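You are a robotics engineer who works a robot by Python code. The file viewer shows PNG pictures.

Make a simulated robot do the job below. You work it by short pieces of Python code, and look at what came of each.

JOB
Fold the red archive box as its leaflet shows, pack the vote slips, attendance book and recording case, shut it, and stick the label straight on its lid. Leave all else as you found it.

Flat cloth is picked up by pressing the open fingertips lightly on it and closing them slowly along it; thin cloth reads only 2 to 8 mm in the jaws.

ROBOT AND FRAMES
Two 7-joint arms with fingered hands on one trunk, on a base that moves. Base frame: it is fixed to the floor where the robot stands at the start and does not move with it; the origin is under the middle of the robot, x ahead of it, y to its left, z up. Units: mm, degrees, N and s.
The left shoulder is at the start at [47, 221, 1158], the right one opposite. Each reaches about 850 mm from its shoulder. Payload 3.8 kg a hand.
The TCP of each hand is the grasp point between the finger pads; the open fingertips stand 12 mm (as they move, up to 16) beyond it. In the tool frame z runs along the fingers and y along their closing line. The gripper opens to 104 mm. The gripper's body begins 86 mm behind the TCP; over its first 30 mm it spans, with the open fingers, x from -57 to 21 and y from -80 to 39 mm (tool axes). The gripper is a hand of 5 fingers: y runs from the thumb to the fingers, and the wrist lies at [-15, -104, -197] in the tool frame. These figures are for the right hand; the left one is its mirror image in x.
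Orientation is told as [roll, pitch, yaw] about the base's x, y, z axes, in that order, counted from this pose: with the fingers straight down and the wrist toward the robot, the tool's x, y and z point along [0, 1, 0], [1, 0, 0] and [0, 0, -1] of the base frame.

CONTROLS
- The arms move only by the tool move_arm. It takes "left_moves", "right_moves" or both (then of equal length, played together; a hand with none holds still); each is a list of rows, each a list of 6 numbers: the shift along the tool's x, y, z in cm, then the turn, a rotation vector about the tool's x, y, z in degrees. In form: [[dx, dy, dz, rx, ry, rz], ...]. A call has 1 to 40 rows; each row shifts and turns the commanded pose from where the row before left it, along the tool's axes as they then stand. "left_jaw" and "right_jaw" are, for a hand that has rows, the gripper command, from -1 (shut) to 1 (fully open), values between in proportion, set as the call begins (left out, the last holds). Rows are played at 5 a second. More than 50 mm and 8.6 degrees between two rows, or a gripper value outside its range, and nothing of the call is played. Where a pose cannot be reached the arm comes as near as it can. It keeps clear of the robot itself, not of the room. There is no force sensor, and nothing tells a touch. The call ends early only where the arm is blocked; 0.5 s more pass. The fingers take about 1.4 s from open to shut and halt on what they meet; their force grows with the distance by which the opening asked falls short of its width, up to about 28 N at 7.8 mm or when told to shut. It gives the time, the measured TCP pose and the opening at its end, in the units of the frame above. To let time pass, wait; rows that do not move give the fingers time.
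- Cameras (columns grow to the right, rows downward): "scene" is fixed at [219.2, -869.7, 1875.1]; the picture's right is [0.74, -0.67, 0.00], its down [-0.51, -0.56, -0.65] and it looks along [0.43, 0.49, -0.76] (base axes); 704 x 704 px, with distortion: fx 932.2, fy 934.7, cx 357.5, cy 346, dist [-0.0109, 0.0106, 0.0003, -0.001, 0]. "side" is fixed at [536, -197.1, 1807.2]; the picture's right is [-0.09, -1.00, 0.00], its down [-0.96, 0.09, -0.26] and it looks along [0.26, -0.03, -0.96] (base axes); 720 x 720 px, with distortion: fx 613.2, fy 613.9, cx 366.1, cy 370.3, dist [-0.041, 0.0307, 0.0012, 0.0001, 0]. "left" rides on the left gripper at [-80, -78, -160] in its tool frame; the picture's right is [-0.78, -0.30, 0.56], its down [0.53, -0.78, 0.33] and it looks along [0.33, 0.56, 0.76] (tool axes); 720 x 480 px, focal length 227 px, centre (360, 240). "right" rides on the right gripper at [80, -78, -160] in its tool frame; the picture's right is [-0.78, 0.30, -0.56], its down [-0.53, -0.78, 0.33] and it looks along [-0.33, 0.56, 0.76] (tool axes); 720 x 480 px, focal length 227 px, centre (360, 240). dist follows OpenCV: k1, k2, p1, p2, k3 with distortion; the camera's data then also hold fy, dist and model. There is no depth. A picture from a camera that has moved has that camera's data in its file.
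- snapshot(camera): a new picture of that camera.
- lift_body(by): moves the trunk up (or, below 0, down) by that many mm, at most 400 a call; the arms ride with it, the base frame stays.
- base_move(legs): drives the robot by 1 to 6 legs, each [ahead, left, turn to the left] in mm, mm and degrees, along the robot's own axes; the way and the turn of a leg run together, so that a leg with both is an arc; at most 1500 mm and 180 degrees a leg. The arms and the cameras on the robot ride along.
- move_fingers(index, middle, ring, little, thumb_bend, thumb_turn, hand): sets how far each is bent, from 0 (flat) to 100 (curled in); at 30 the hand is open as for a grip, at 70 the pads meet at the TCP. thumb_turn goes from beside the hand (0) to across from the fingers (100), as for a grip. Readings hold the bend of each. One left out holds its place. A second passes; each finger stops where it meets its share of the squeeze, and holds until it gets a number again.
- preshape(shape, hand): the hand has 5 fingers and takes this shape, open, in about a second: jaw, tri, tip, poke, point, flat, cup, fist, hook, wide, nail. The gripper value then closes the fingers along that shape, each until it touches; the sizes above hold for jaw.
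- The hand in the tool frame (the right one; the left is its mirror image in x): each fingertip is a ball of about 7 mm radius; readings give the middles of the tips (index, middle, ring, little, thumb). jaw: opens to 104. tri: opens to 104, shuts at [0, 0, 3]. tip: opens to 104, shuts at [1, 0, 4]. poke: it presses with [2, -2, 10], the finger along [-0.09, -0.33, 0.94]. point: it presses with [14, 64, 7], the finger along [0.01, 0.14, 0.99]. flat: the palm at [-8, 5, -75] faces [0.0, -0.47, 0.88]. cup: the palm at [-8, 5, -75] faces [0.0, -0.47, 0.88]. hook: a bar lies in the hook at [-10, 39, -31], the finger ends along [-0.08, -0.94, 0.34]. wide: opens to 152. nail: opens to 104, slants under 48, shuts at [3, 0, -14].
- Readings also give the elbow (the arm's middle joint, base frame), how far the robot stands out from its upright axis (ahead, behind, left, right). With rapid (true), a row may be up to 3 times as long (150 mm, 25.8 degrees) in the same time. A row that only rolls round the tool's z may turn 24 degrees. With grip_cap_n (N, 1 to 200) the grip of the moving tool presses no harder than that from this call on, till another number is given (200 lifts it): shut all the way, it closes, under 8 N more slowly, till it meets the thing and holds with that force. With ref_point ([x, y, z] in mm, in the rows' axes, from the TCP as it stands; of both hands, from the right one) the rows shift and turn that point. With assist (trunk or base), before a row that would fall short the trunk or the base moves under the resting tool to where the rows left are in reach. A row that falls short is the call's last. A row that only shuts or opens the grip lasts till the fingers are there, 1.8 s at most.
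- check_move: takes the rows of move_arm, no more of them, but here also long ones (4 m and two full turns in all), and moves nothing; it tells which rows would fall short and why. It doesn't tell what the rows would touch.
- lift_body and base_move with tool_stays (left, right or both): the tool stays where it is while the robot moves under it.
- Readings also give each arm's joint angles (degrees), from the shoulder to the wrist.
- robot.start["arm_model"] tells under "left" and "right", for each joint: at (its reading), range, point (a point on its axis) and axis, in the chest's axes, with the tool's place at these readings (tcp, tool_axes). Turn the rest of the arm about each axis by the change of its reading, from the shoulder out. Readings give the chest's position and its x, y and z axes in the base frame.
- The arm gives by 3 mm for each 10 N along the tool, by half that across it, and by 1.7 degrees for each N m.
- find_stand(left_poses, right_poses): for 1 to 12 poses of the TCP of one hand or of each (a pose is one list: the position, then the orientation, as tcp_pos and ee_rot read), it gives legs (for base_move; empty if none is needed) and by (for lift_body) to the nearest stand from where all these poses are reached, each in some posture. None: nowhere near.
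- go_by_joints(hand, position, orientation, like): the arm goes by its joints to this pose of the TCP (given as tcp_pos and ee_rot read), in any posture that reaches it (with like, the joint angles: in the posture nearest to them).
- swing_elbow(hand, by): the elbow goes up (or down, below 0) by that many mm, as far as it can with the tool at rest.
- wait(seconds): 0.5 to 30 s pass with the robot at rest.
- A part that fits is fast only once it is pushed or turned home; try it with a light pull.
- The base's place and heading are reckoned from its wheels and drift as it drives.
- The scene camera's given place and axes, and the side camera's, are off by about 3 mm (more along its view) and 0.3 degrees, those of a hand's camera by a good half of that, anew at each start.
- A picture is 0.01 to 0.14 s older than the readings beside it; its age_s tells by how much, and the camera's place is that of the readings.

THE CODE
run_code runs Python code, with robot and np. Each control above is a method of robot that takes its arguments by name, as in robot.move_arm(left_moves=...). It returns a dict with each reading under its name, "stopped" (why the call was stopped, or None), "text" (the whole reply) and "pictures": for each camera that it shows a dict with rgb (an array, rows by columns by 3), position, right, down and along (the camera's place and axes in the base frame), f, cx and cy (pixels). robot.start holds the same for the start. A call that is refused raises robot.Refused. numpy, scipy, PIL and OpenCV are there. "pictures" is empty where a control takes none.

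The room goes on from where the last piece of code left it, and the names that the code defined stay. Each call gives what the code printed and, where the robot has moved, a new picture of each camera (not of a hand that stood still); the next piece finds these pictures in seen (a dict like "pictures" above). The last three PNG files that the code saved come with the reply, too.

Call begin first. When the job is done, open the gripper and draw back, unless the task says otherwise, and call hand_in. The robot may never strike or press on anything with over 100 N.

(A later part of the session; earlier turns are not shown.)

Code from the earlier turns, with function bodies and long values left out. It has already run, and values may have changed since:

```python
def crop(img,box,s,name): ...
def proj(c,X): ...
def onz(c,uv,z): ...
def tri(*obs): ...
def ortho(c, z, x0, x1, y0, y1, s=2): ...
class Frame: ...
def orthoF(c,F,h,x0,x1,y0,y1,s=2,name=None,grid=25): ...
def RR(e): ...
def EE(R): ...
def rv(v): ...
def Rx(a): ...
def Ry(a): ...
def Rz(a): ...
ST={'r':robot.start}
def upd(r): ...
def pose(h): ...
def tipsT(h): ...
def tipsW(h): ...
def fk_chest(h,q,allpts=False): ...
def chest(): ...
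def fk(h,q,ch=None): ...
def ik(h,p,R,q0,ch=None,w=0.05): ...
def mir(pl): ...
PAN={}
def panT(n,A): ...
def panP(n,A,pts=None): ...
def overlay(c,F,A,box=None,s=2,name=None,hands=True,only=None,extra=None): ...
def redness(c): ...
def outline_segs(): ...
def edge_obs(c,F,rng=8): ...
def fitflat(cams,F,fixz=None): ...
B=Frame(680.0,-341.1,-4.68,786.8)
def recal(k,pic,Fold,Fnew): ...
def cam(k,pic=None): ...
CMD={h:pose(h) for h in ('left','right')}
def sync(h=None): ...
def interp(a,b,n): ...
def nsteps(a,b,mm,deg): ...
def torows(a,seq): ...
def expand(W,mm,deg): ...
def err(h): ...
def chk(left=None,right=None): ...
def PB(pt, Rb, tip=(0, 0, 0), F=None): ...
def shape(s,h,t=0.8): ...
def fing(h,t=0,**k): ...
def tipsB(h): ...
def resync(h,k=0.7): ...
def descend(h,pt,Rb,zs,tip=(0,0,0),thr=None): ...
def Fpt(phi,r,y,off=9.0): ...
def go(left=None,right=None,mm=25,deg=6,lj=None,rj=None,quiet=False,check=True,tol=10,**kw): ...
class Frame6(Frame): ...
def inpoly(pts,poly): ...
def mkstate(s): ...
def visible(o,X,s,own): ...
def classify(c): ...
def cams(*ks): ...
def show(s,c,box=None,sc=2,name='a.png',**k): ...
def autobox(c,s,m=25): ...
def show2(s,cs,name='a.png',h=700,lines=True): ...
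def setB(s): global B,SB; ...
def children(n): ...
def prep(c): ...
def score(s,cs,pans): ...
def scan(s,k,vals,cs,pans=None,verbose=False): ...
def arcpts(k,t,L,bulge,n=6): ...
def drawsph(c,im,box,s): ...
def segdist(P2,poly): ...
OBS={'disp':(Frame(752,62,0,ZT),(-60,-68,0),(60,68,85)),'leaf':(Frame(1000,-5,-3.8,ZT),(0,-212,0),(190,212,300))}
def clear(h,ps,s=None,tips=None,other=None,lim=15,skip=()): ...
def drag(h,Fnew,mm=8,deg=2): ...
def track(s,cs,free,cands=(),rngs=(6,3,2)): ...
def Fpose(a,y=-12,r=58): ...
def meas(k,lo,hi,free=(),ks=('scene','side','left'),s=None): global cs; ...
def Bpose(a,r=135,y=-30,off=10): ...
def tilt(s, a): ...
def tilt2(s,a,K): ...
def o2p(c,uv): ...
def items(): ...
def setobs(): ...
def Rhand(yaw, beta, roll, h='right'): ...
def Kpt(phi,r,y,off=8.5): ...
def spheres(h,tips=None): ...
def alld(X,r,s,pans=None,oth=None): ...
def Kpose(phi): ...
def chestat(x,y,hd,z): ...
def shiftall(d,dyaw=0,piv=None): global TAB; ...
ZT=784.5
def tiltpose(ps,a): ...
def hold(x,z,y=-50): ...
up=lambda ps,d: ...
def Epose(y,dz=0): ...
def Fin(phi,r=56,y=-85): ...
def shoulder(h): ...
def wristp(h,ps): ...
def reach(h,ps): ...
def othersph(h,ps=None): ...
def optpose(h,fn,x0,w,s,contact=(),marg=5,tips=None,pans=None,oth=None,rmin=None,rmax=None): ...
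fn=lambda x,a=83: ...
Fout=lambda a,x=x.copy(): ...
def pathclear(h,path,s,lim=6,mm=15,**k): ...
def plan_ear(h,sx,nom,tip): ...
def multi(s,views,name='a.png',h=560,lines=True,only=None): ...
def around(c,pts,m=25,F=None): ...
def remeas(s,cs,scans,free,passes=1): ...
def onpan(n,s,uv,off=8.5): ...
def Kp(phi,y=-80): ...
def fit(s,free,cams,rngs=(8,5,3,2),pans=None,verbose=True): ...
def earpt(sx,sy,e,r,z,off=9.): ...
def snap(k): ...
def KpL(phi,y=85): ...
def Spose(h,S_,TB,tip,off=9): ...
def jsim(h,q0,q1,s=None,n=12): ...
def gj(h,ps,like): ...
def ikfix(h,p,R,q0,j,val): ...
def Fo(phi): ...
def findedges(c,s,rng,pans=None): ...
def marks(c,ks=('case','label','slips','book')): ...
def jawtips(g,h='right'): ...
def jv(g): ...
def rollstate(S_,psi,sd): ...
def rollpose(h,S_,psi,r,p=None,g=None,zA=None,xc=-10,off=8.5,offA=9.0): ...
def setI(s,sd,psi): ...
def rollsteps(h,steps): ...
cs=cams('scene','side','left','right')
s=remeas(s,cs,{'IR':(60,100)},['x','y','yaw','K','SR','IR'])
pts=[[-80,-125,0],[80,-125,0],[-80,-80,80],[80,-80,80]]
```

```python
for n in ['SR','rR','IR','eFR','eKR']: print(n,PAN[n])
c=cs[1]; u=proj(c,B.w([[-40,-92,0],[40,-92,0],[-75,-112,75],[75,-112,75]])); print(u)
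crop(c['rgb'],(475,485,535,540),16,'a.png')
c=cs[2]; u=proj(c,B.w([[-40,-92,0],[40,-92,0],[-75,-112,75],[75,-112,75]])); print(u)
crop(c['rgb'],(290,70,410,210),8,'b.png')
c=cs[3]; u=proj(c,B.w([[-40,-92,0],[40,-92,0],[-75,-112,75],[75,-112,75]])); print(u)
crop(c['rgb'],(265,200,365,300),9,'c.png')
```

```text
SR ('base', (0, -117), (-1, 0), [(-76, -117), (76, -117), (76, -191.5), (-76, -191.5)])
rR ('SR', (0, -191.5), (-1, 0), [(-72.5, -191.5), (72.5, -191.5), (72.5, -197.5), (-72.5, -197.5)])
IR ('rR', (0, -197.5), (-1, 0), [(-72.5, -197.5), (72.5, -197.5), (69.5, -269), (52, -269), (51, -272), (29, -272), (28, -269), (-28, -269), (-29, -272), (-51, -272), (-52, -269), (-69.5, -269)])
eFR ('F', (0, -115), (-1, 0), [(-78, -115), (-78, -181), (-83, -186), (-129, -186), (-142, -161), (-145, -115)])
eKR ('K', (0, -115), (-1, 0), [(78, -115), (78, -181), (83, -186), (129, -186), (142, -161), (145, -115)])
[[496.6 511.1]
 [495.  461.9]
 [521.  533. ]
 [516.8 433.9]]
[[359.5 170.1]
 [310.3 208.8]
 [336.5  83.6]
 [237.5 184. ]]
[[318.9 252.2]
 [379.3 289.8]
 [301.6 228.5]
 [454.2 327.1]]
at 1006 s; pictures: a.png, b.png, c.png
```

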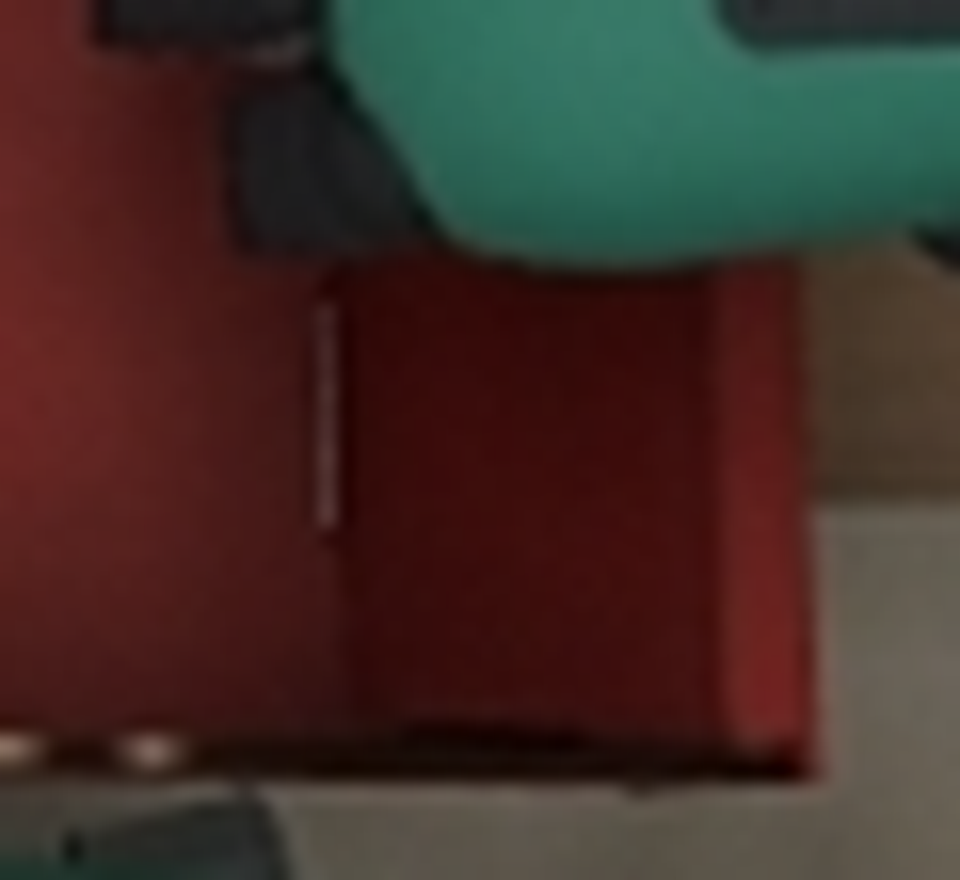

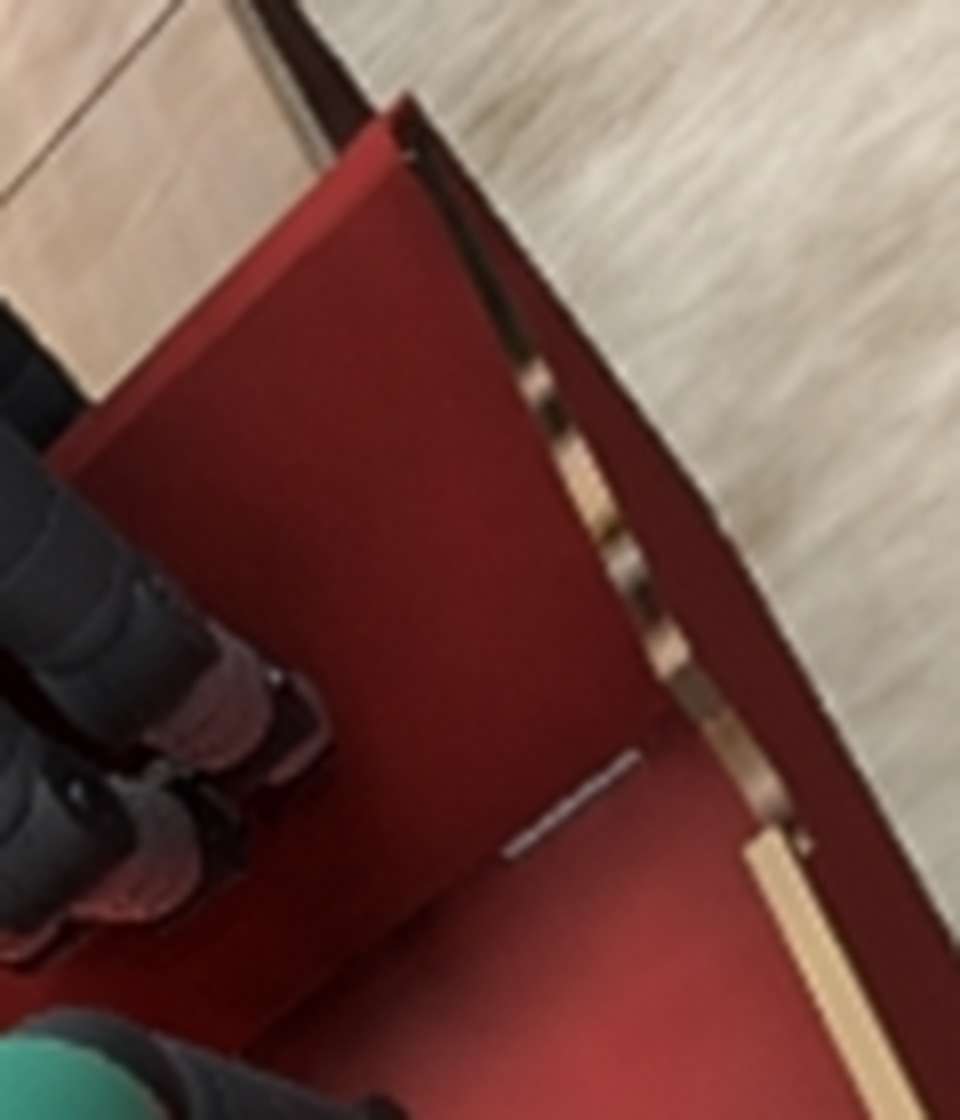

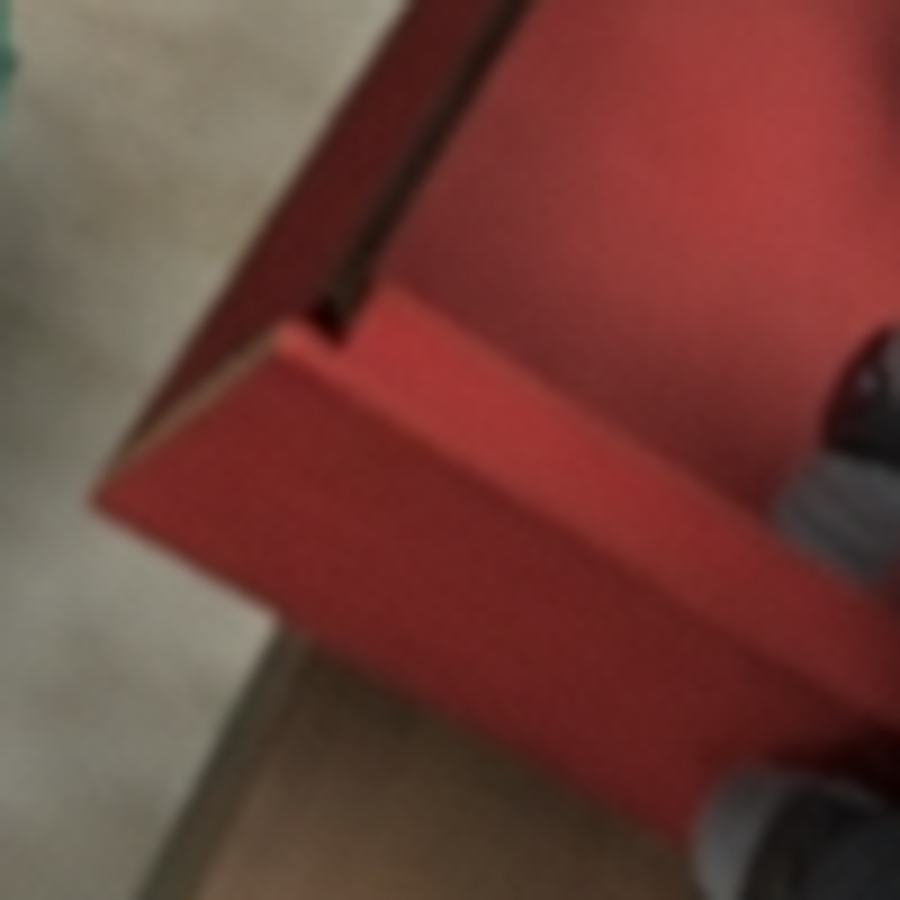

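```python
def pc(b,s_,u,v): return (b[0]+u/s_-.5,b[1]+v/s_-.5)
bs,bl,br=(475,485),(290,70),(265,200)
for nm,a,b in [('tab front end',(328,528),(640,755)),('tab inner end',(325,302),(507,856))]:
    X,e=tri((cs[1],pc(bs,16,*a)),(cs[2],pc(bl,8,*b))); print(nm,B.l(X),e, 'on z=1:',B.l(onz(cs[1],pc(bs,16,*a),ZT+1)),B.l(onz(cs[2],pc(bl,8,*b),ZT+1)))
# rim outer corner, rim inner corner
for nm,a,b,c_ in [('outer top corner',(822,780),(408,92),(278,340)),('rim inner corner',(728,745),(395,160),(385,283))]:
    X,e=tri((cs[1],pc(bs,16,*a)),(cs[2],pc(bl,8,*b)),(cs[3],pc(br,9,*c_))); print(nm,B.l(X),e)
    X,e=tri((cs[2],pc(bl,8,*b)),(cs[3],pc(br,9,*c_))); print(nm,B.l(X),e)
```

```text
tab front end [-51.9 -89.4   0.1] [1.7, 1.7] on z=1: [-50.3 -88.8   1. ] [-53.8 -88.6   1. ]
tab inner end [-28.8 -89.7   0.3] [1.1, 1.1] on z=1: [-27.8 -89.2   1. ] [-30.  -89.2   1. ]
outer top corner [ -76.3 -119.    72.1] [1.5, 2.4, 1.5]
outer top corner [ -76.8 -118.    71.9] [1.8, 1.8]
rim inner corner [ -72.2 -110.7   71.4] [0.9, 1.7, 1.6]
rim inner corner [ -72.2 -109.8   71.2] [1.5, 1.5]
at 1006 s; pictures: none, as the robot has not moved
```

```python
setB(s)
s2=dict(s,rR=95,IR=65)
def pinchpose(h,yin,z,p,xc=-8,yout=126):
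    sy=1 if h=='left' else -1
    g=(yout-yin)/2/np.cos(np.radians(p))
    return PB([xc,sy*(yin+yout)/2,z],Rz(-sy*90)@Ry(-p),(0,0,3.5)),g
for z,yin in [(30,85),(20,82),(14,81)]:
  for p in (-8,0,8):
    ps,g=pinchpose('right',yin,z,p); print(z,p,round(g,1),clear('right',ps,s2,tips=jawtips(g),lim=10),round(reach('right',ps)))
```

```text
30 -8 20.7 {'SR': ('tip4', 0.5), 'rR': ('f4', 9.5), 'IR': ('tip1', 0.4)} 342
30 0 20.5 {'SR': ('tip4', 0.6), 'IR': ('tip1', 1.5)} 343
30 8 20.7 {'SR': ('tip4', 0.8), 'IR': ('tip1', 2.5)} 350
20 -8 22.2 {'table': ('tip1', 9.4), 'base': ('tip1', 8.6), 'SR': ('tip4', 0.5), 'rR': ('f4', 6.3), 'IR': ('tip1', -0.3)} 348
20 0 22.0 {'SR': ('tip4', 0.6), 'IR': ('tip1', 0.9)} 350
20 8 22.2 {'SR': ('tip4', 0.8), 'rR': ('palm', 6.0), 'IR': ('tip1', 2.0)} 357
14 -8 22.7 {'table': ('tip1', 3.3), 'base': ('tip1', 2.5), 'eKR': ('tip4', 9.9), 'SR': ('tip4', 0.5), 'rR': ('f4', 3.9), 'IR': ('tip1', -1.4)} 352
14 0 22.5 {'table': ('tip1', 6.5), 'base': ('tip1', 5.7), 'eKR': ('tip4', 9.8), 'SR': ('tip4', 0.7), 'rR': ('palm', 7.0), 'IR': ('tip1', -0.3)} 354
14 8 22.7 {'table': ('tip4', 4.3), 'base': ('tip4', 6.6), 'eKR': ('palm', 5.3), 'SR': ('tip4', 0.8), 'rR': ('palm', 0.9), 'IR': ('tip1', 0.9)} 361
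at 1006 s; pictures: none, as the robot has not moved
```

```python
ps,g=pinchpose('right',80,37,-5)
go(right=ps,rj=jv(g+1),mm=4,deg=2); upd(robot.wait(seconds=0.6)); print(ST['r']['right_finger_gap'],np.round(tipsB('right'),1).tolist())
ps,g=pinchpose('right',76,15,-2)
go(right=ps,rj=jv(g+1),mm=4,deg=2); upd(robot.wait(seconds=0.6)); print(ST['r']['right_finger_gap'],np.round(tipsB('right'),1).tolist())
cs=cams('scene','side','left','right')
multi(s,[around(c,pts,10) for c in cs[1:]],'a.png',h=560,lines=False)
```

```text
right tcp(box) [  -9.4 -102.4   39.5] err [-1.4  0.3 -1. ] [-0.   0.   0.2] q [ -4  27 -18 126  48 -85 -46]
33.9 [[-15.2, -84.1, 33.5], [1.4, -81.2, 33.1], [17.3, -83.6, 36.4], [33.3, -81.2, 48.7], [-9.5, -124.7, 38.7]]
right tcp(box) [  -9.3 -100.6   19.7] err [-1.3  0.3  1.2] [-0.1 -0.   0.2] q [ -7  27 -17 122  49 -79 -51]
37.0 [[-15.5, -75.2, 14.2], [1.2, -75.3, 15.5], [18.0, -76.9, 18.4], [33.0, -74.4, 30.7], [-9.0, -124.7, 18.1]]
at 1011 s; pictures: scene, right, side, a.png
```

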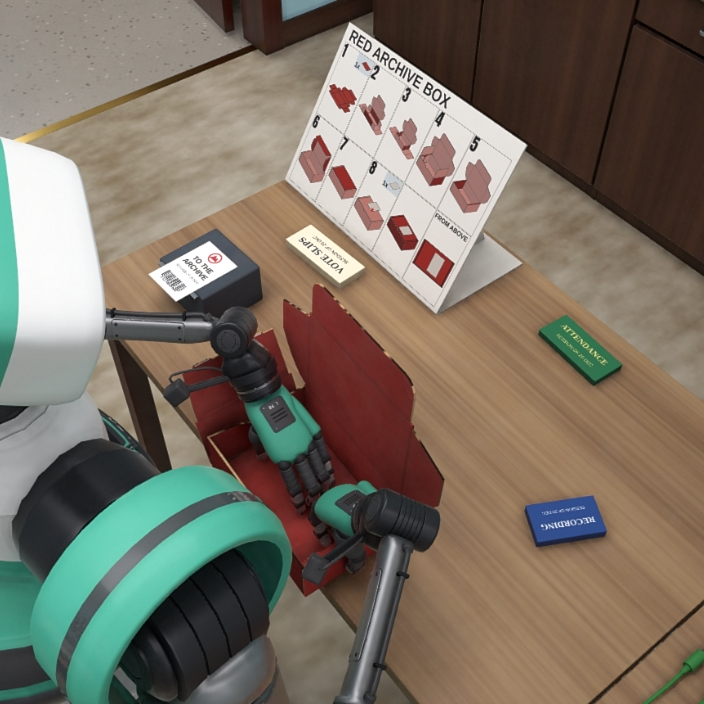

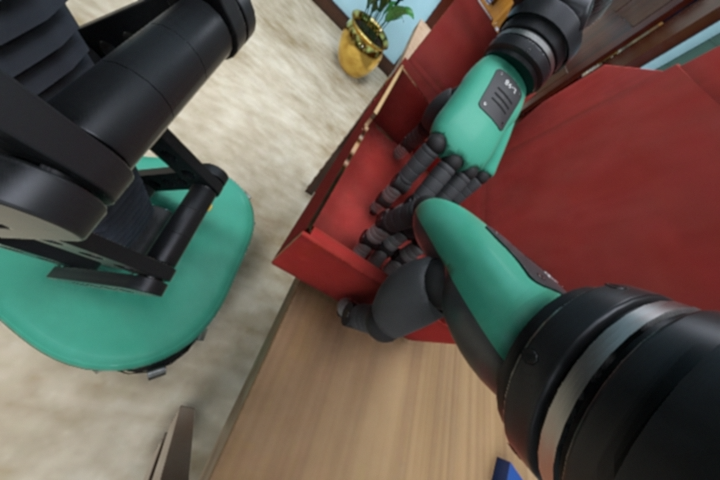

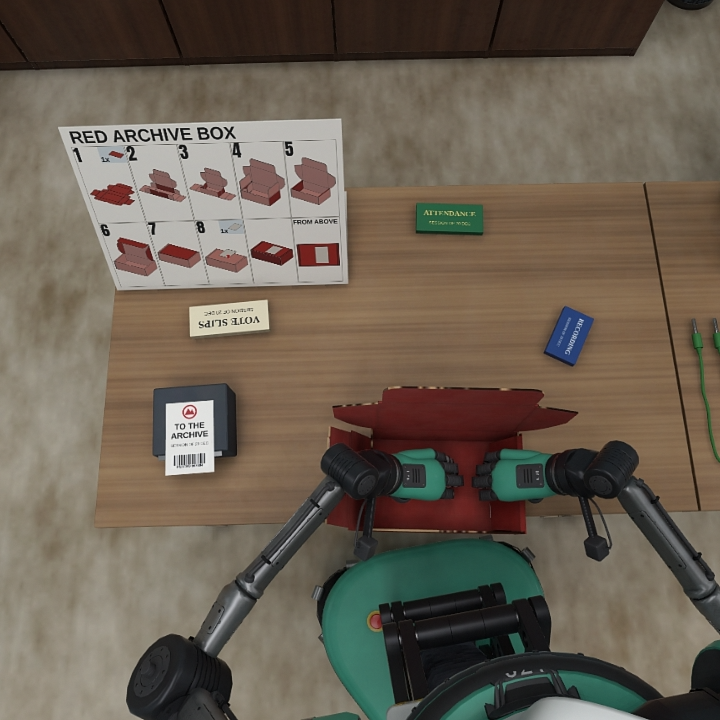

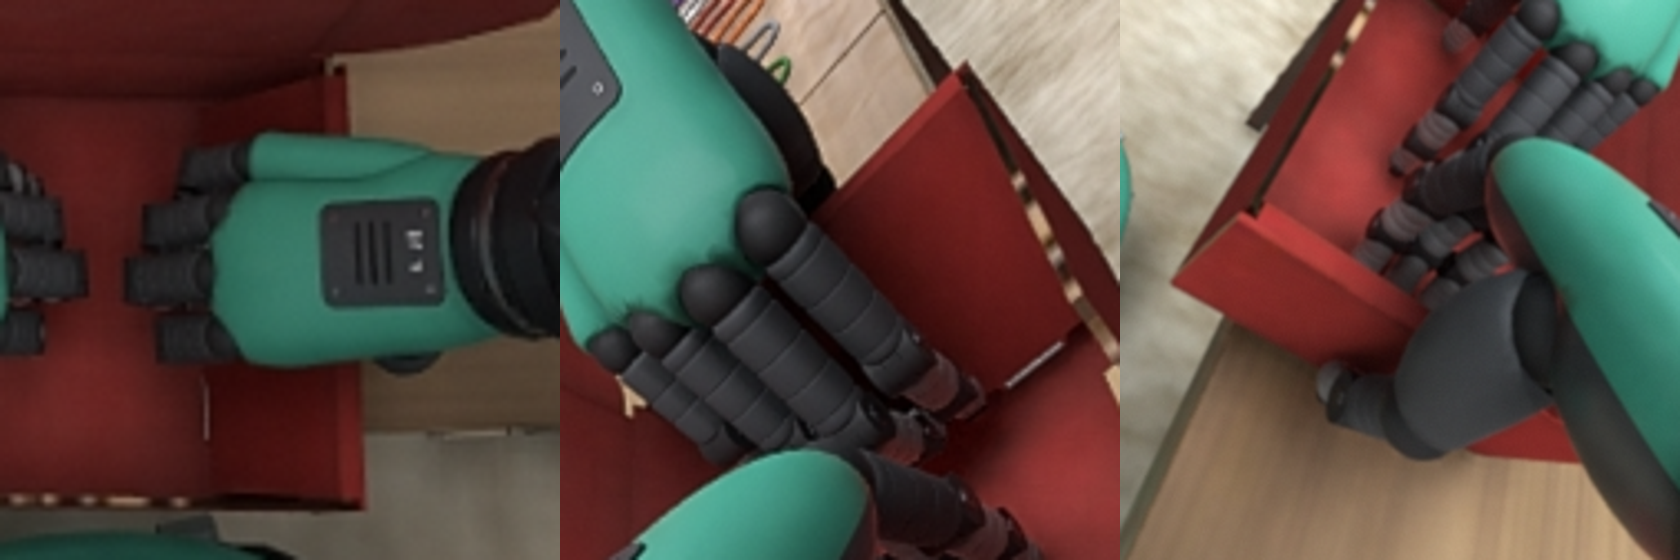

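```python
ps,g=pinchpose('right',86,15,-2)
go(right=ps,rj=-1,mm=3,deg=2)
for i in range(3):
    print(ST['r']['right_finger_gap'],err('right')[0],np.round(tipsB('right')[:,1:],1).tolist()); upd(robot.wait(seconds=0.6))
cs=cams('scene','side','left','right')
multi(s,[around(c,pts,10) for c in cs[1:]],'a.png',h=560,lines=False)
```

```text
right tcp(box) [  -8.5 -109.9   16.1] err [-0.5 -4.  -2.4] [-0.2 -0.1  0.1] q [ -8  28 -16 122  50 -79 -51]
25.8 [-0.5 -4.  -2.4] [[-92.3, 12.0], [-91.2, 13.7], [-90.3, 14.9], [-87.8, 27.1], [-125.6, 15.9]]
18.4 [-0.1 -3.8 -2.6] [[-96.4, 12.6], [-95.6, 13.9], [-97.5, 16.0], [-91.6, 27.2], [-121.6, 14.6]]
12.9 [-0.3 -3.8 -2.9] [[-100.2, 12.2], [-98.9, 13.4], [-98.1, 16.0], [-96.0, 26.5], [-119.0, 15.1]]
at 1014 s; pictures: scene, right, side, a.png
```

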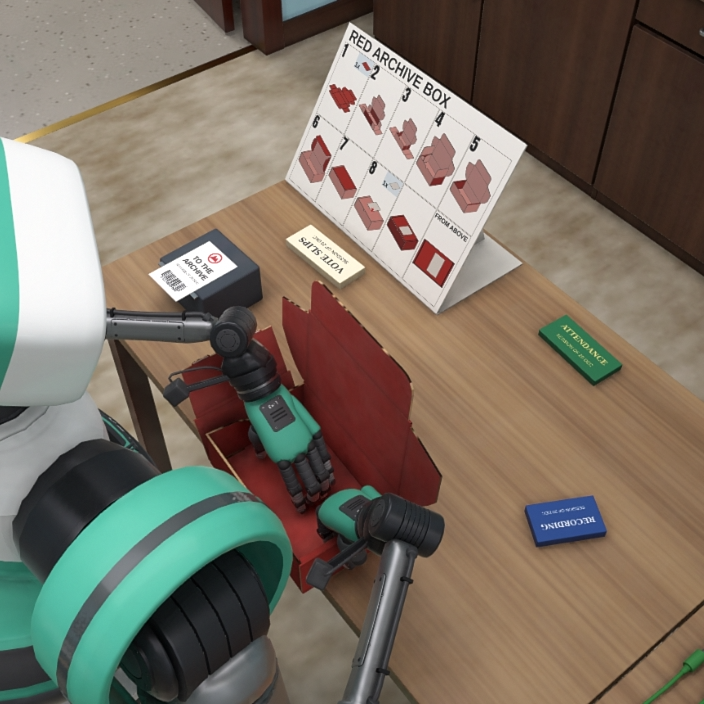

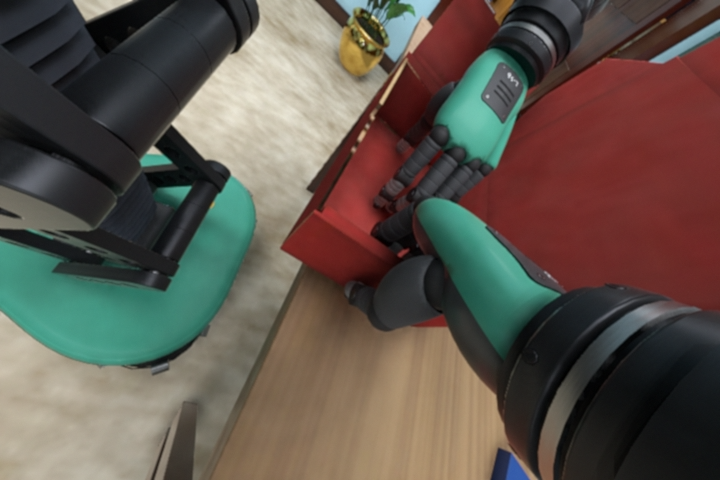

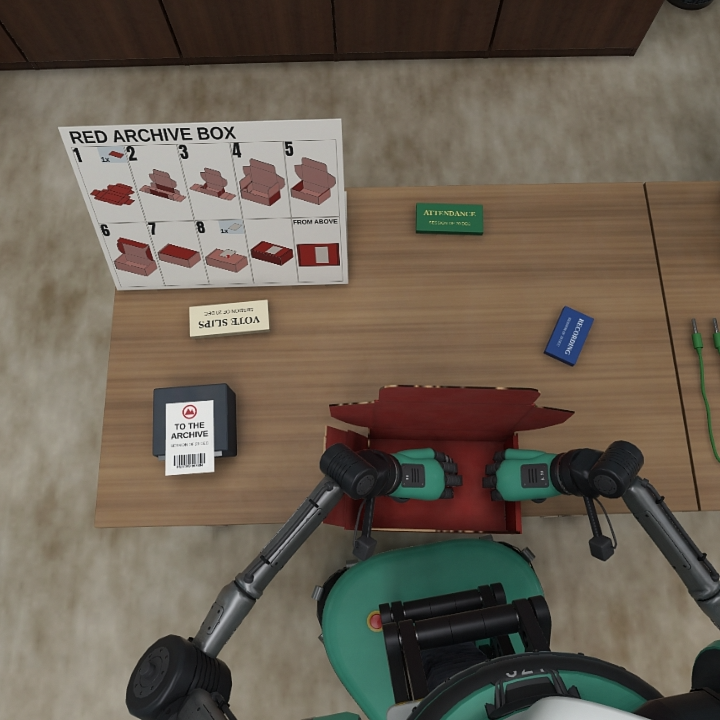

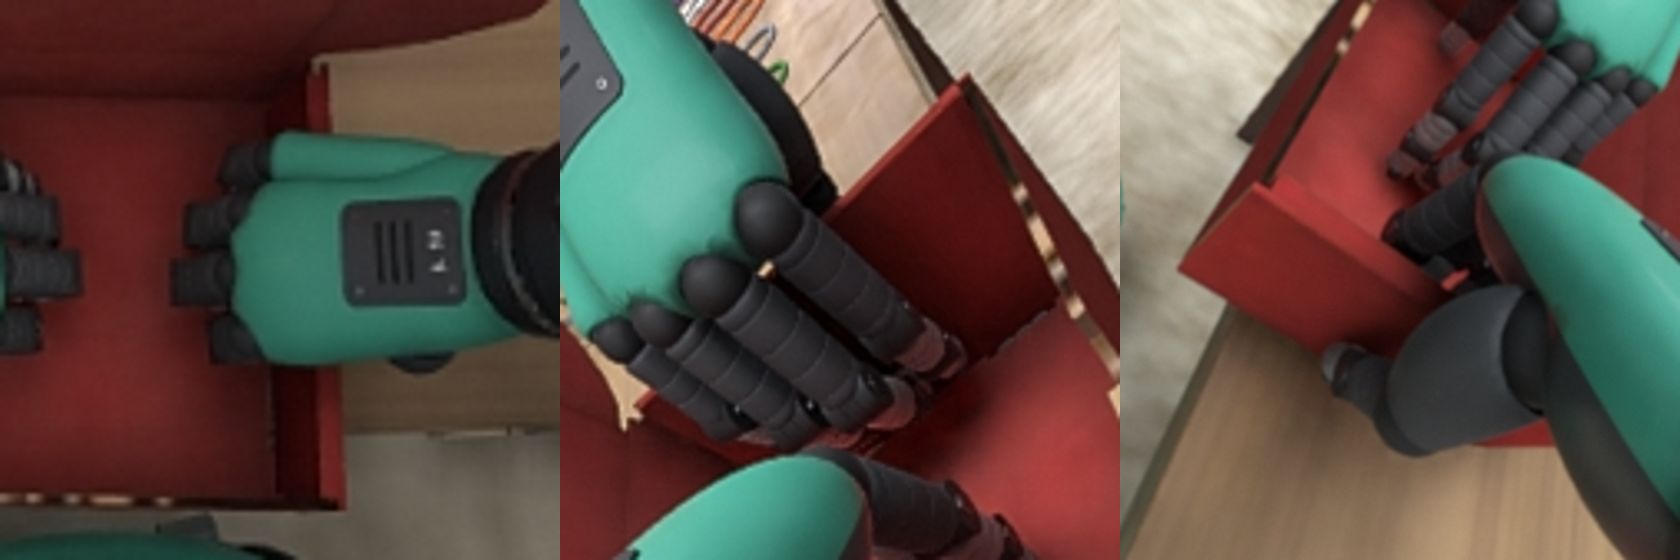

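```python
print(ST['r']['right_finger_gap'],err('right')[0],err('left')[0])
upd(robot.wait(seconds=3)); print(ST['r']['right_finger_gap'],err('right')[0],np.round(tipsB('right')[:,1:],1).tolist())
cs=cams('scene','side','left','right')
s=dict(s,y=s['y']+6,rR=90,IR=90,SR=90)
s=remeas(s,cs,{'K':(80,95)},['x','y','yaw','K','lid','F','SR']); 
r=upd(robot.move_arm(right_moves=[[0]*6]*3,right_jaw=jv(24))); upd(robot.wait(seconds=1.5))
print(ST['r']['right_finger_gap'],err('right')[0])
cs=cams('scene','side','left','right')
s=remeas(s,cs,{'K':(80,95),'IR':(60,95)},['x','y','yaw','K','lid','F','SR','IR']); setB(s)
multi(s,[around(c,pts,10) for c in cs[1:]],'a.png',h=560,lines=False)
show2(s,cs[:2],'b.png')
```

```text
10.5 [-0.1 -3.4 -2.5] [1.  0.3 6.1]
10.4 [-1.6 -4.1 -1.7] [[-101.4, 13.9], [-100.0, 14.4], [-100.9, 16.9], [-97.4, 28.2], [-119.3, 16.3]]
{'x': 615.1, 'y': -326.3, 'yaw': -6.9, 'K': 86.0, 'lid': -0.9, 'F': 88.9, 'SR': 90.2} med 0.48 n 498
35.4 [-1.3 -0.4 -1.6]
{'x': 615.0, 'y': -326.6, 'yaw': -6.8, 'K': 85.8, 'lid': -0.7, 'F': 89.0, 'SR': 90.2, 'IR': 89.6} med 0.47 n 493
at 1020 s; pictures: scene, right, side, a.png, b.png
```

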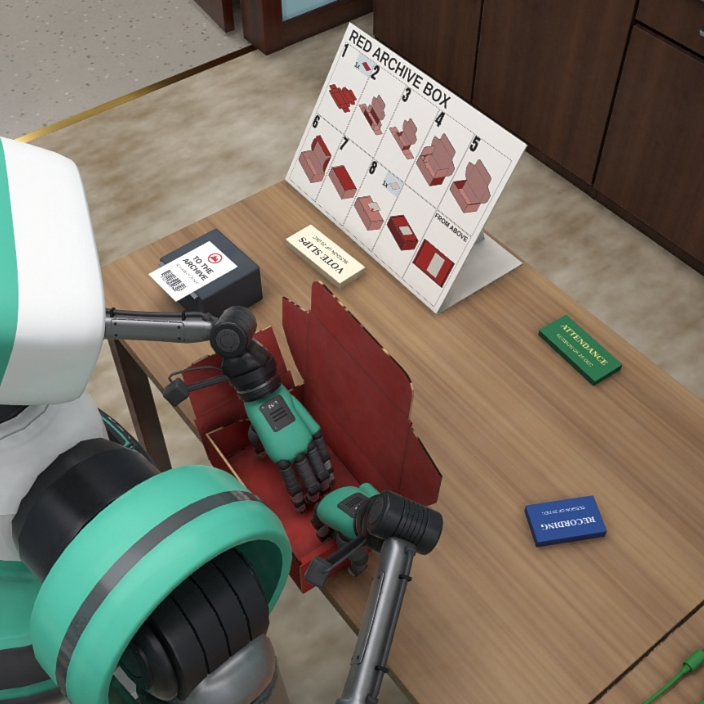

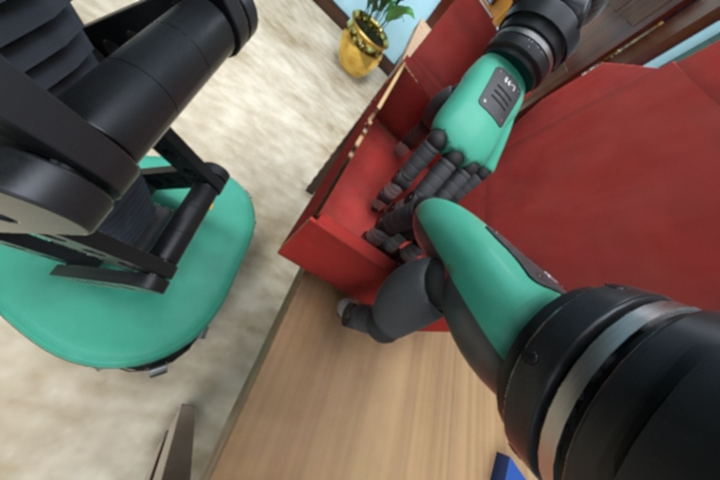

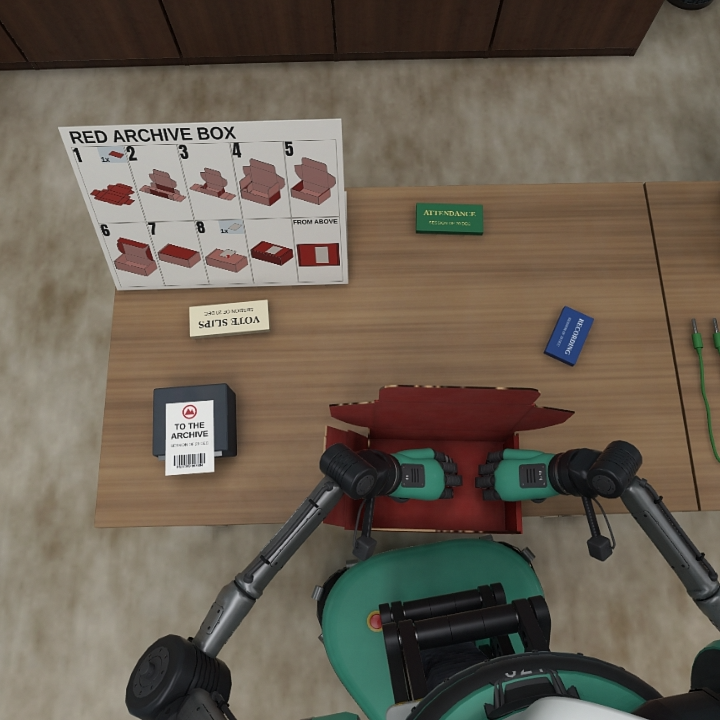

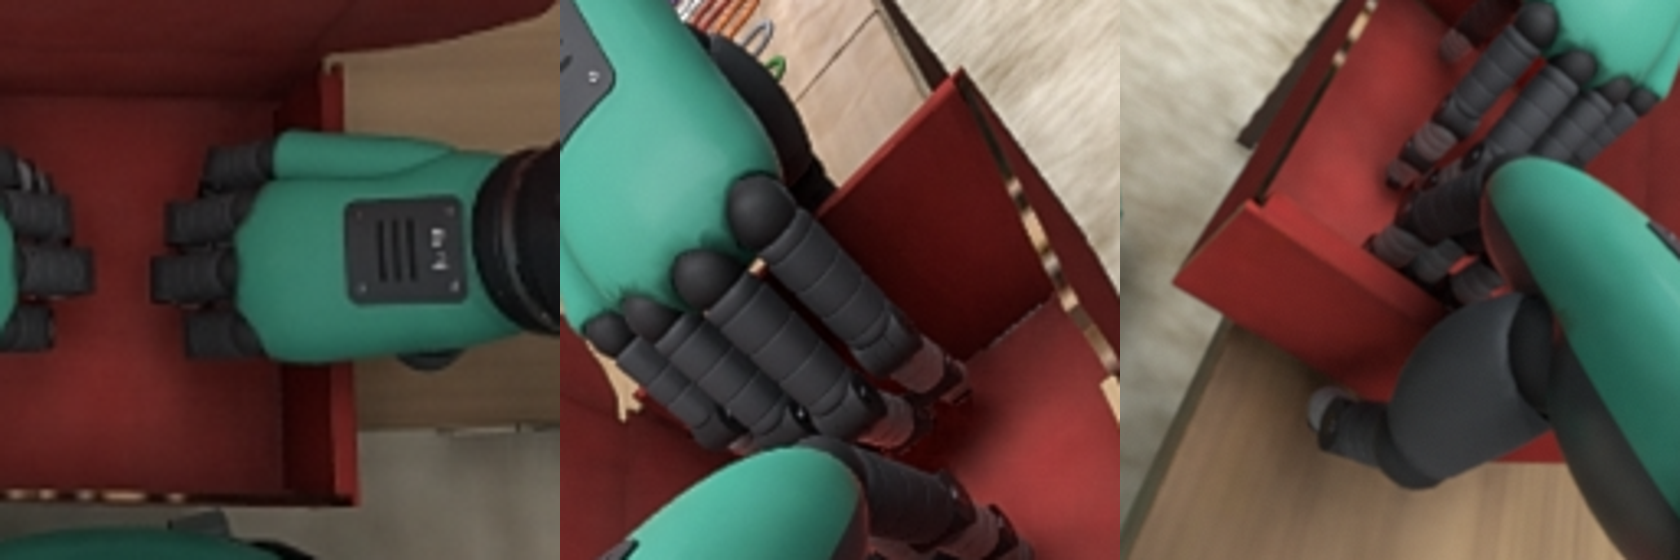

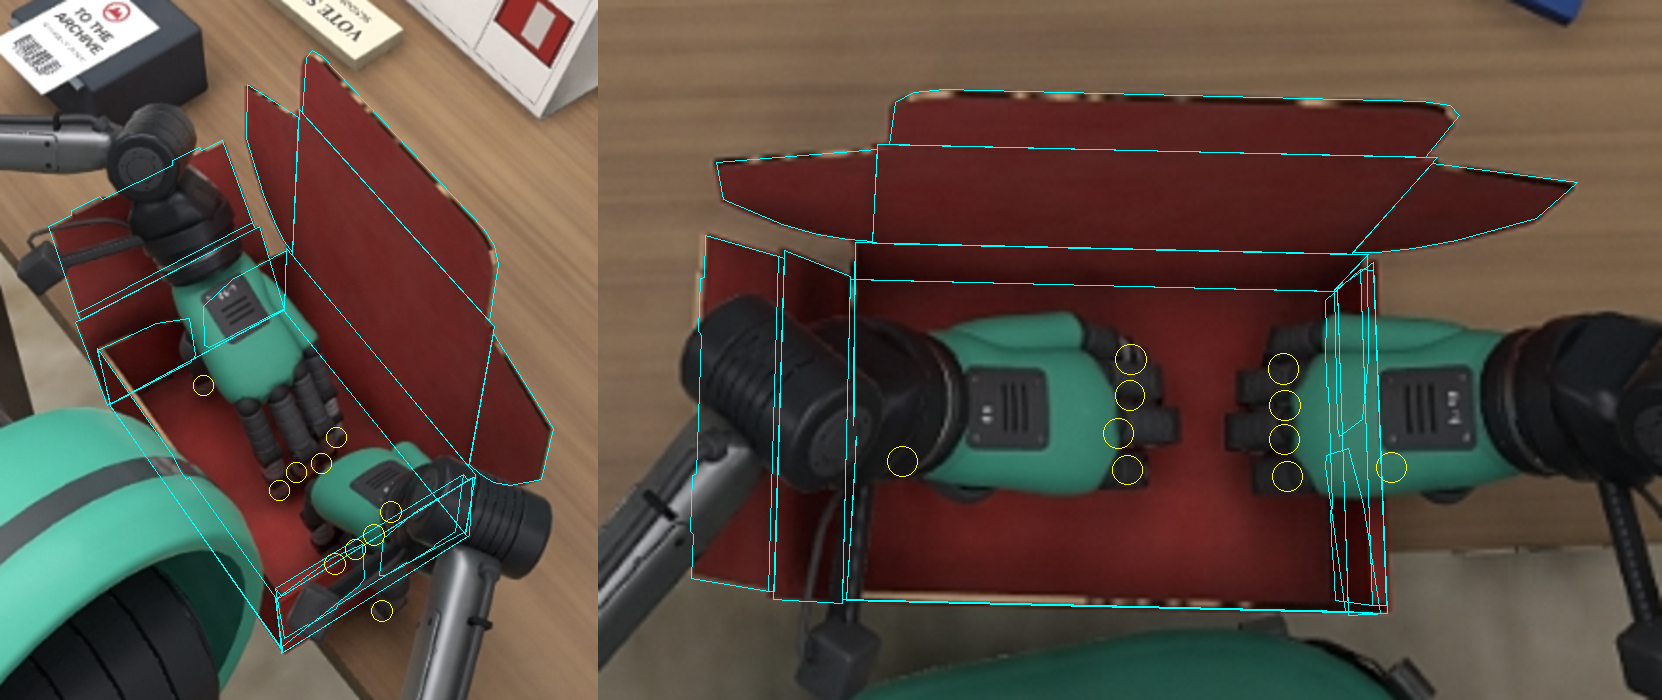

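```python
HR=PB([-10,-37,10],Rz(88))
for psi in (60,90,120): print(psi,clear('right',HR,dict(SB,**rollstate(90,psi,'L')),tips=jawtips(50),other=PB([-10,400,300],Rz(-90)),lim=20))
LST=[(52,0,50,38,45,None),(65,0,50,38,45,None),(75,3,50,37,45,None),(84,8,50,36,45,None),(90,15,50,35,45,None),(90,35,50,35,45,None),(90,55,50,35,45,None),(90,75,50,35,45,None),(90,90,50,None,None,44),(90,105,50,None,None,42),(90,120,49,None,None,41),(90,135,47,None,None,40),(90,150,45,None,None,39)]
for st in LST:
    ps,g,p=rollpose('left',*st); sx=dict(SB,**rollstate(max(st[0],66.6),st[1],'L'))
    print(st[:2],B.l(ps[0]),clear('left',ps,sx,tips=jawtips(g,'left'),other=HR,lim=25),round(reach('left',ps)))
psL0=rollpose('left',*LST[0])[0]
pathL=[PB([-12,30,60],Rz(-88)),PB([-15,25,185],Rz(-88)),PB([-15,150,195],Rz(-90)@Ry(-15)),PB([-15,255,175],Rz(-90)@Ry(-30)),PB([-12,255,100],Rz(-90)@Ry(-36)),psL0]
pathclear('left',pathL,SB,lim=25)
print(chk(left=pathL) if 'chk' in globals() else '')
```

```text
60 {'table': ('tip1', -1.0), 'base': ('tip1', -1.8), 'eFR': ('f4', 5.7), 'SR': ('f4', 13.9), 'rR': ('f4', 8.4), 'IR': ('f4', 7.8)}
90 {'table': ('tip1', -1.0), 'base': ('tip1', -1.8), 'eFR': ('f4', 5.7), 'SR': ('f4', 13.9), 'rR': ('f4', 8.4), 'IR': ('f4', 7.8)}
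120 {'table': ('tip1', -1.0), 'base': ('tip1', -1.8), 'IL': ('f1', 16.2), 'eFR': ('f4', 5.7), 'SR': ('f4', 13.9), 'rR': ('f4', 8.4), 'IR': ('f4', 7.8)}
(52, 0) [-10.  241.7  72.7] {'IL': ('f1', 23.1)} 528
(65, 0) [-10.  217.5  89.7] {'IL': ('f1', -4.3)} 507
(75, 3) [-10.  194.4 100.6] {'IL': ('f1', -5.4)} 487
(84, 8) [-10.  170.2 106.7] {'IL': ('f1', -2.1)} 470
(90, 15) [-10.  150.4 108. ] {'IL': ('tip1', 0.3)} 458
(90, 35) [-10.  132.3 103.1] {'IL': ('tip1', 0.2)} 454
(90, 55) [-10.  117.   92.5] {'IL': ('tip1', 0.2)} 454
(90, 75) [-10.  106.1  77.5] {'eKL': ('tip4', 24.2), 'eFL': ('tip4', 20.5), 'SL': ('tip4', 16.2), 'IL': ('tip1', 0.2)} 459
(90, 90) [-10.   96.4  68.5] {'eKL': ('tip4', 12.6), 'eFL': ('tip4', 5.5), 'SL': ('tip4', 1.3), 'rL': ('f4', 21.7), 'IL': ('tip1', 0.3)} 459
(90, 105) [-10.   95.4  60.9] {'eKL': ('tip4', 12.5), 'eFL': ('tip4', 5.4), 'SL': ('tip4', 1.1), 'rL': ('f4', 21.2), 'IL': ('tip1', 0.3)} 443
(90, 120) [-10.   96.6  54. ] {'eKL': ('tip4', 12.3), 'eFL': ('tip4', 5.3), 'SL': ('tip4', 1.0), 'rL': ('f4', 20.2), 'IL': ('tip1', 0.4)} 428
(90, 135) [-10.   99.7  48.2] {'eKL': ('tip4', 12.2), 'eFL': ('tip4', 5.1), 'SL': ('tip4', 0.9), 'rL': ('f4', 17.8), 'IL': ('tip1', 0.4)} 417
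(90, 150) [-10.  103.9  43.7] {'eKL': ('tip4', 12.1), 'eFL': ('tip4', 5.0), 'SL': ('tip4', 0.8), 'rL': ('f4', 15.0), 'IL': ('tip1', 0.5)} 408
path {'table': ('tip0', 4.2), 'base': ('tip0', 3.4), 'eKL': ('tip4', 21.9), 'eFL': ('f4', 12.8), 'SL': ('tip4', 23.1), 'hand:f1': ('f1', 13.0), 'IL': ('f1', 22.3)} reach 344 528
every row is in reach
left fingertips at the last pose, as now bent (base frame): [[622.0, -126.0, 884.0], [639.0, -124.0, 883.0], [655.0, -129.0, 889.0], [672.0, -120.0, 901.0], [637.0, -44.0, 821.0]]
every row is in reach
left fingertips at the last pose, as now bent (base frame): [[622.0, -126.0, 884.0], [639.0, -124.0, 883.0], [655.0, -129.0, 889.0], [672.0, -120.0, 901.0], [637.0, -44.0, 821.0]]
at 1020 s; pictures: scene, side
```

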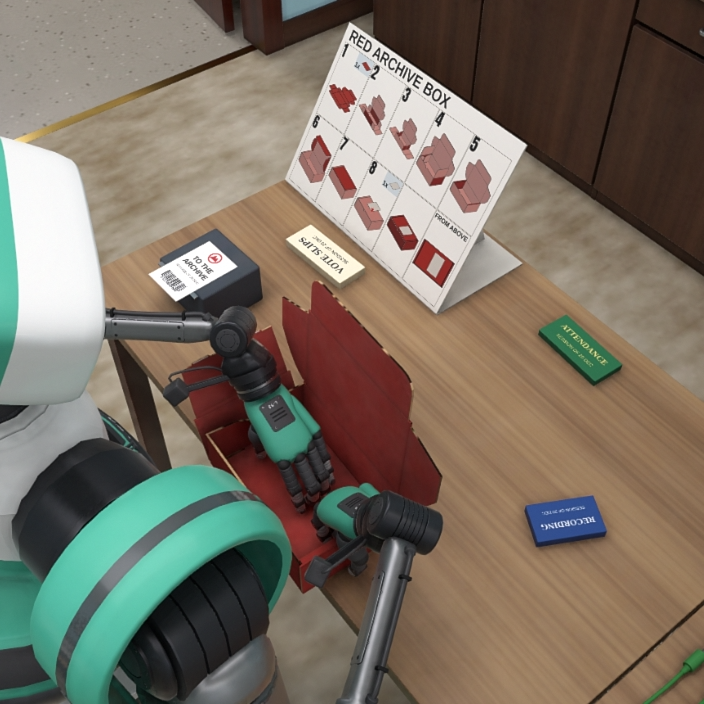

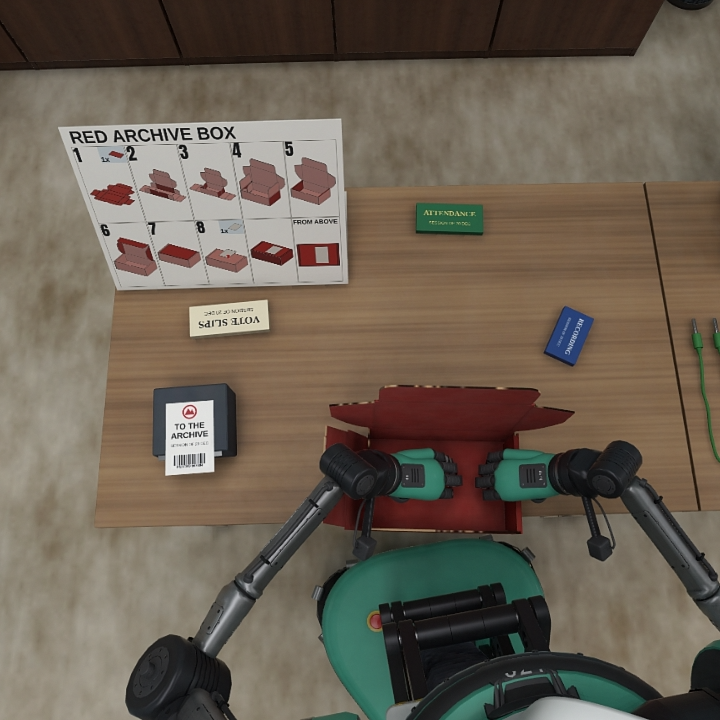

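```python
print({k:(np.round(B.l(v[0].o)),v[1],v[2]) for k,v in OBS.items()})
pathL[0]=PB([-12,37,60],Rz(-88)); pathL[1]=PB([-15,37,185],Rz(-88))
go(left=up(CMD['left'],20),mm=8)
go(left=pathL[:4])
go(left=pathL[4:],lj=jv(45),mm=15)
pathR=[PB([-9,-112,60],Rz(89)),PB([-10,-110,105],Rz(88)),PB([-10,-45,110],Rz(88)),up(HR,80)]
pathclear('right',pathR,SB,lim=15)
go(right=pathR)
go(right=up(HR,78),rj=jv(50)); upd(robot.wait(seconds=0.8))
go(right=up(HR,15),mm=15)
descend('right',(-10,-37),Rz(88),[12,7,4,2])
```

```text
{'disp': (array([ 88., 399.,   0.]), (np.float64(-53.28686915586764), np.float64(-57.967658437337555), 0), (np.float64(53.28686915586764), np.float64(57.967658437337555), np.float64(70.07461565658389))), 'leaf': (array([344., 365.,   0.]), (0, -212, 0), (190, 212, 300)), 'book': (array([487., -24.,   0.]), (np.float64(-28.487383573990364), np.float64(-61.518900686152925), 0), (np.float64(28.487383573990364), np.float64(61.518900686152925), np.float64(10.062971132755365))), 'case': (array([ 264., -232.,    0.]), (np.float64(-46.55989990144727), np.float64(-26.940208121108654), 0), (np.float64(46.55989990144727), np.float64(26.940208121108654), np.float64(11.572403131113902))), 'slips': (array([279., 365.,   0.]), (np.float64(-27.883338596371374), np.float64(-69.32410151371089), 0), (np.float64(27.883338596371374), np.float64(69.32410151371089), np.float64(13.999942427149563))), 'label': (array([ 58., 396.,   0.]), (np.float64(-56.3362672690394), np.float64(-37.51671659194879), np.float64(72.4528117540442)), (np.float64(56.3362672690394), np.float64(37.51671659194879), np.float64(73.4528117540442)))}
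left tcp(box) [-10.5  36.5  21.6] err [-0.5  1.2 -0.4] [0.  0.  0.3] q [ 26  38 -51 110  69 -68 -52]
left tcp(box) [-14.7 257.  174.1] err [ 0.3  2.  -0.9] [-0.3 -0.3  0.5] q [ 14  57 -10  94 125 -93 -87]
left tcp(box) [-10.2 241.9  73.1] err [-0.2  0.3  0.4] [ 0.3 -0.2  0. ] q [  16   45  -18   75  120  -96 -103]
path {'eFR': ('tip0', 11.6), 'SR': ('tip4', 10.6), 'rR': ('tip4', 11.2), 'IR': ('palm', 14.2)} reach 299 343
right tcp(box) [-10.3 -36.   88.6] err [-0.3  1.  -1.4] [0.  0.  0.5] q [  4  22 -26 128  45 -87 -35]
right tcp(box) [-10.8 -36.7  88. ] err [-0.8  0.3  0. ] [-0.1  0.   0.5] q [  4  22 -26 128  45 -87 -35]
right tcp(box) [ -9.5 -36.8  23.7] err [ 0.5  0.2 -1.3] [-0.1  0.   0.4] q [  0  22 -27 120  43 -78 -42]
12 [-0.4 -0.1 -1.1] [ 6.7  7.1 10.7 27.1  7.8]
7 [-1.2  0.9  3.1] [ 6.3  7.8 10.5 27.   6.5]
4 [-1.5  1.2  6. ] [ 6.7  6.6 11.  27.5  5.9]
2 [-2.1  1.8  7.7] [ 6.4  5.7 10.7 27.3  4.5]
at 1036 s; pictures: scene, right, left, side
```

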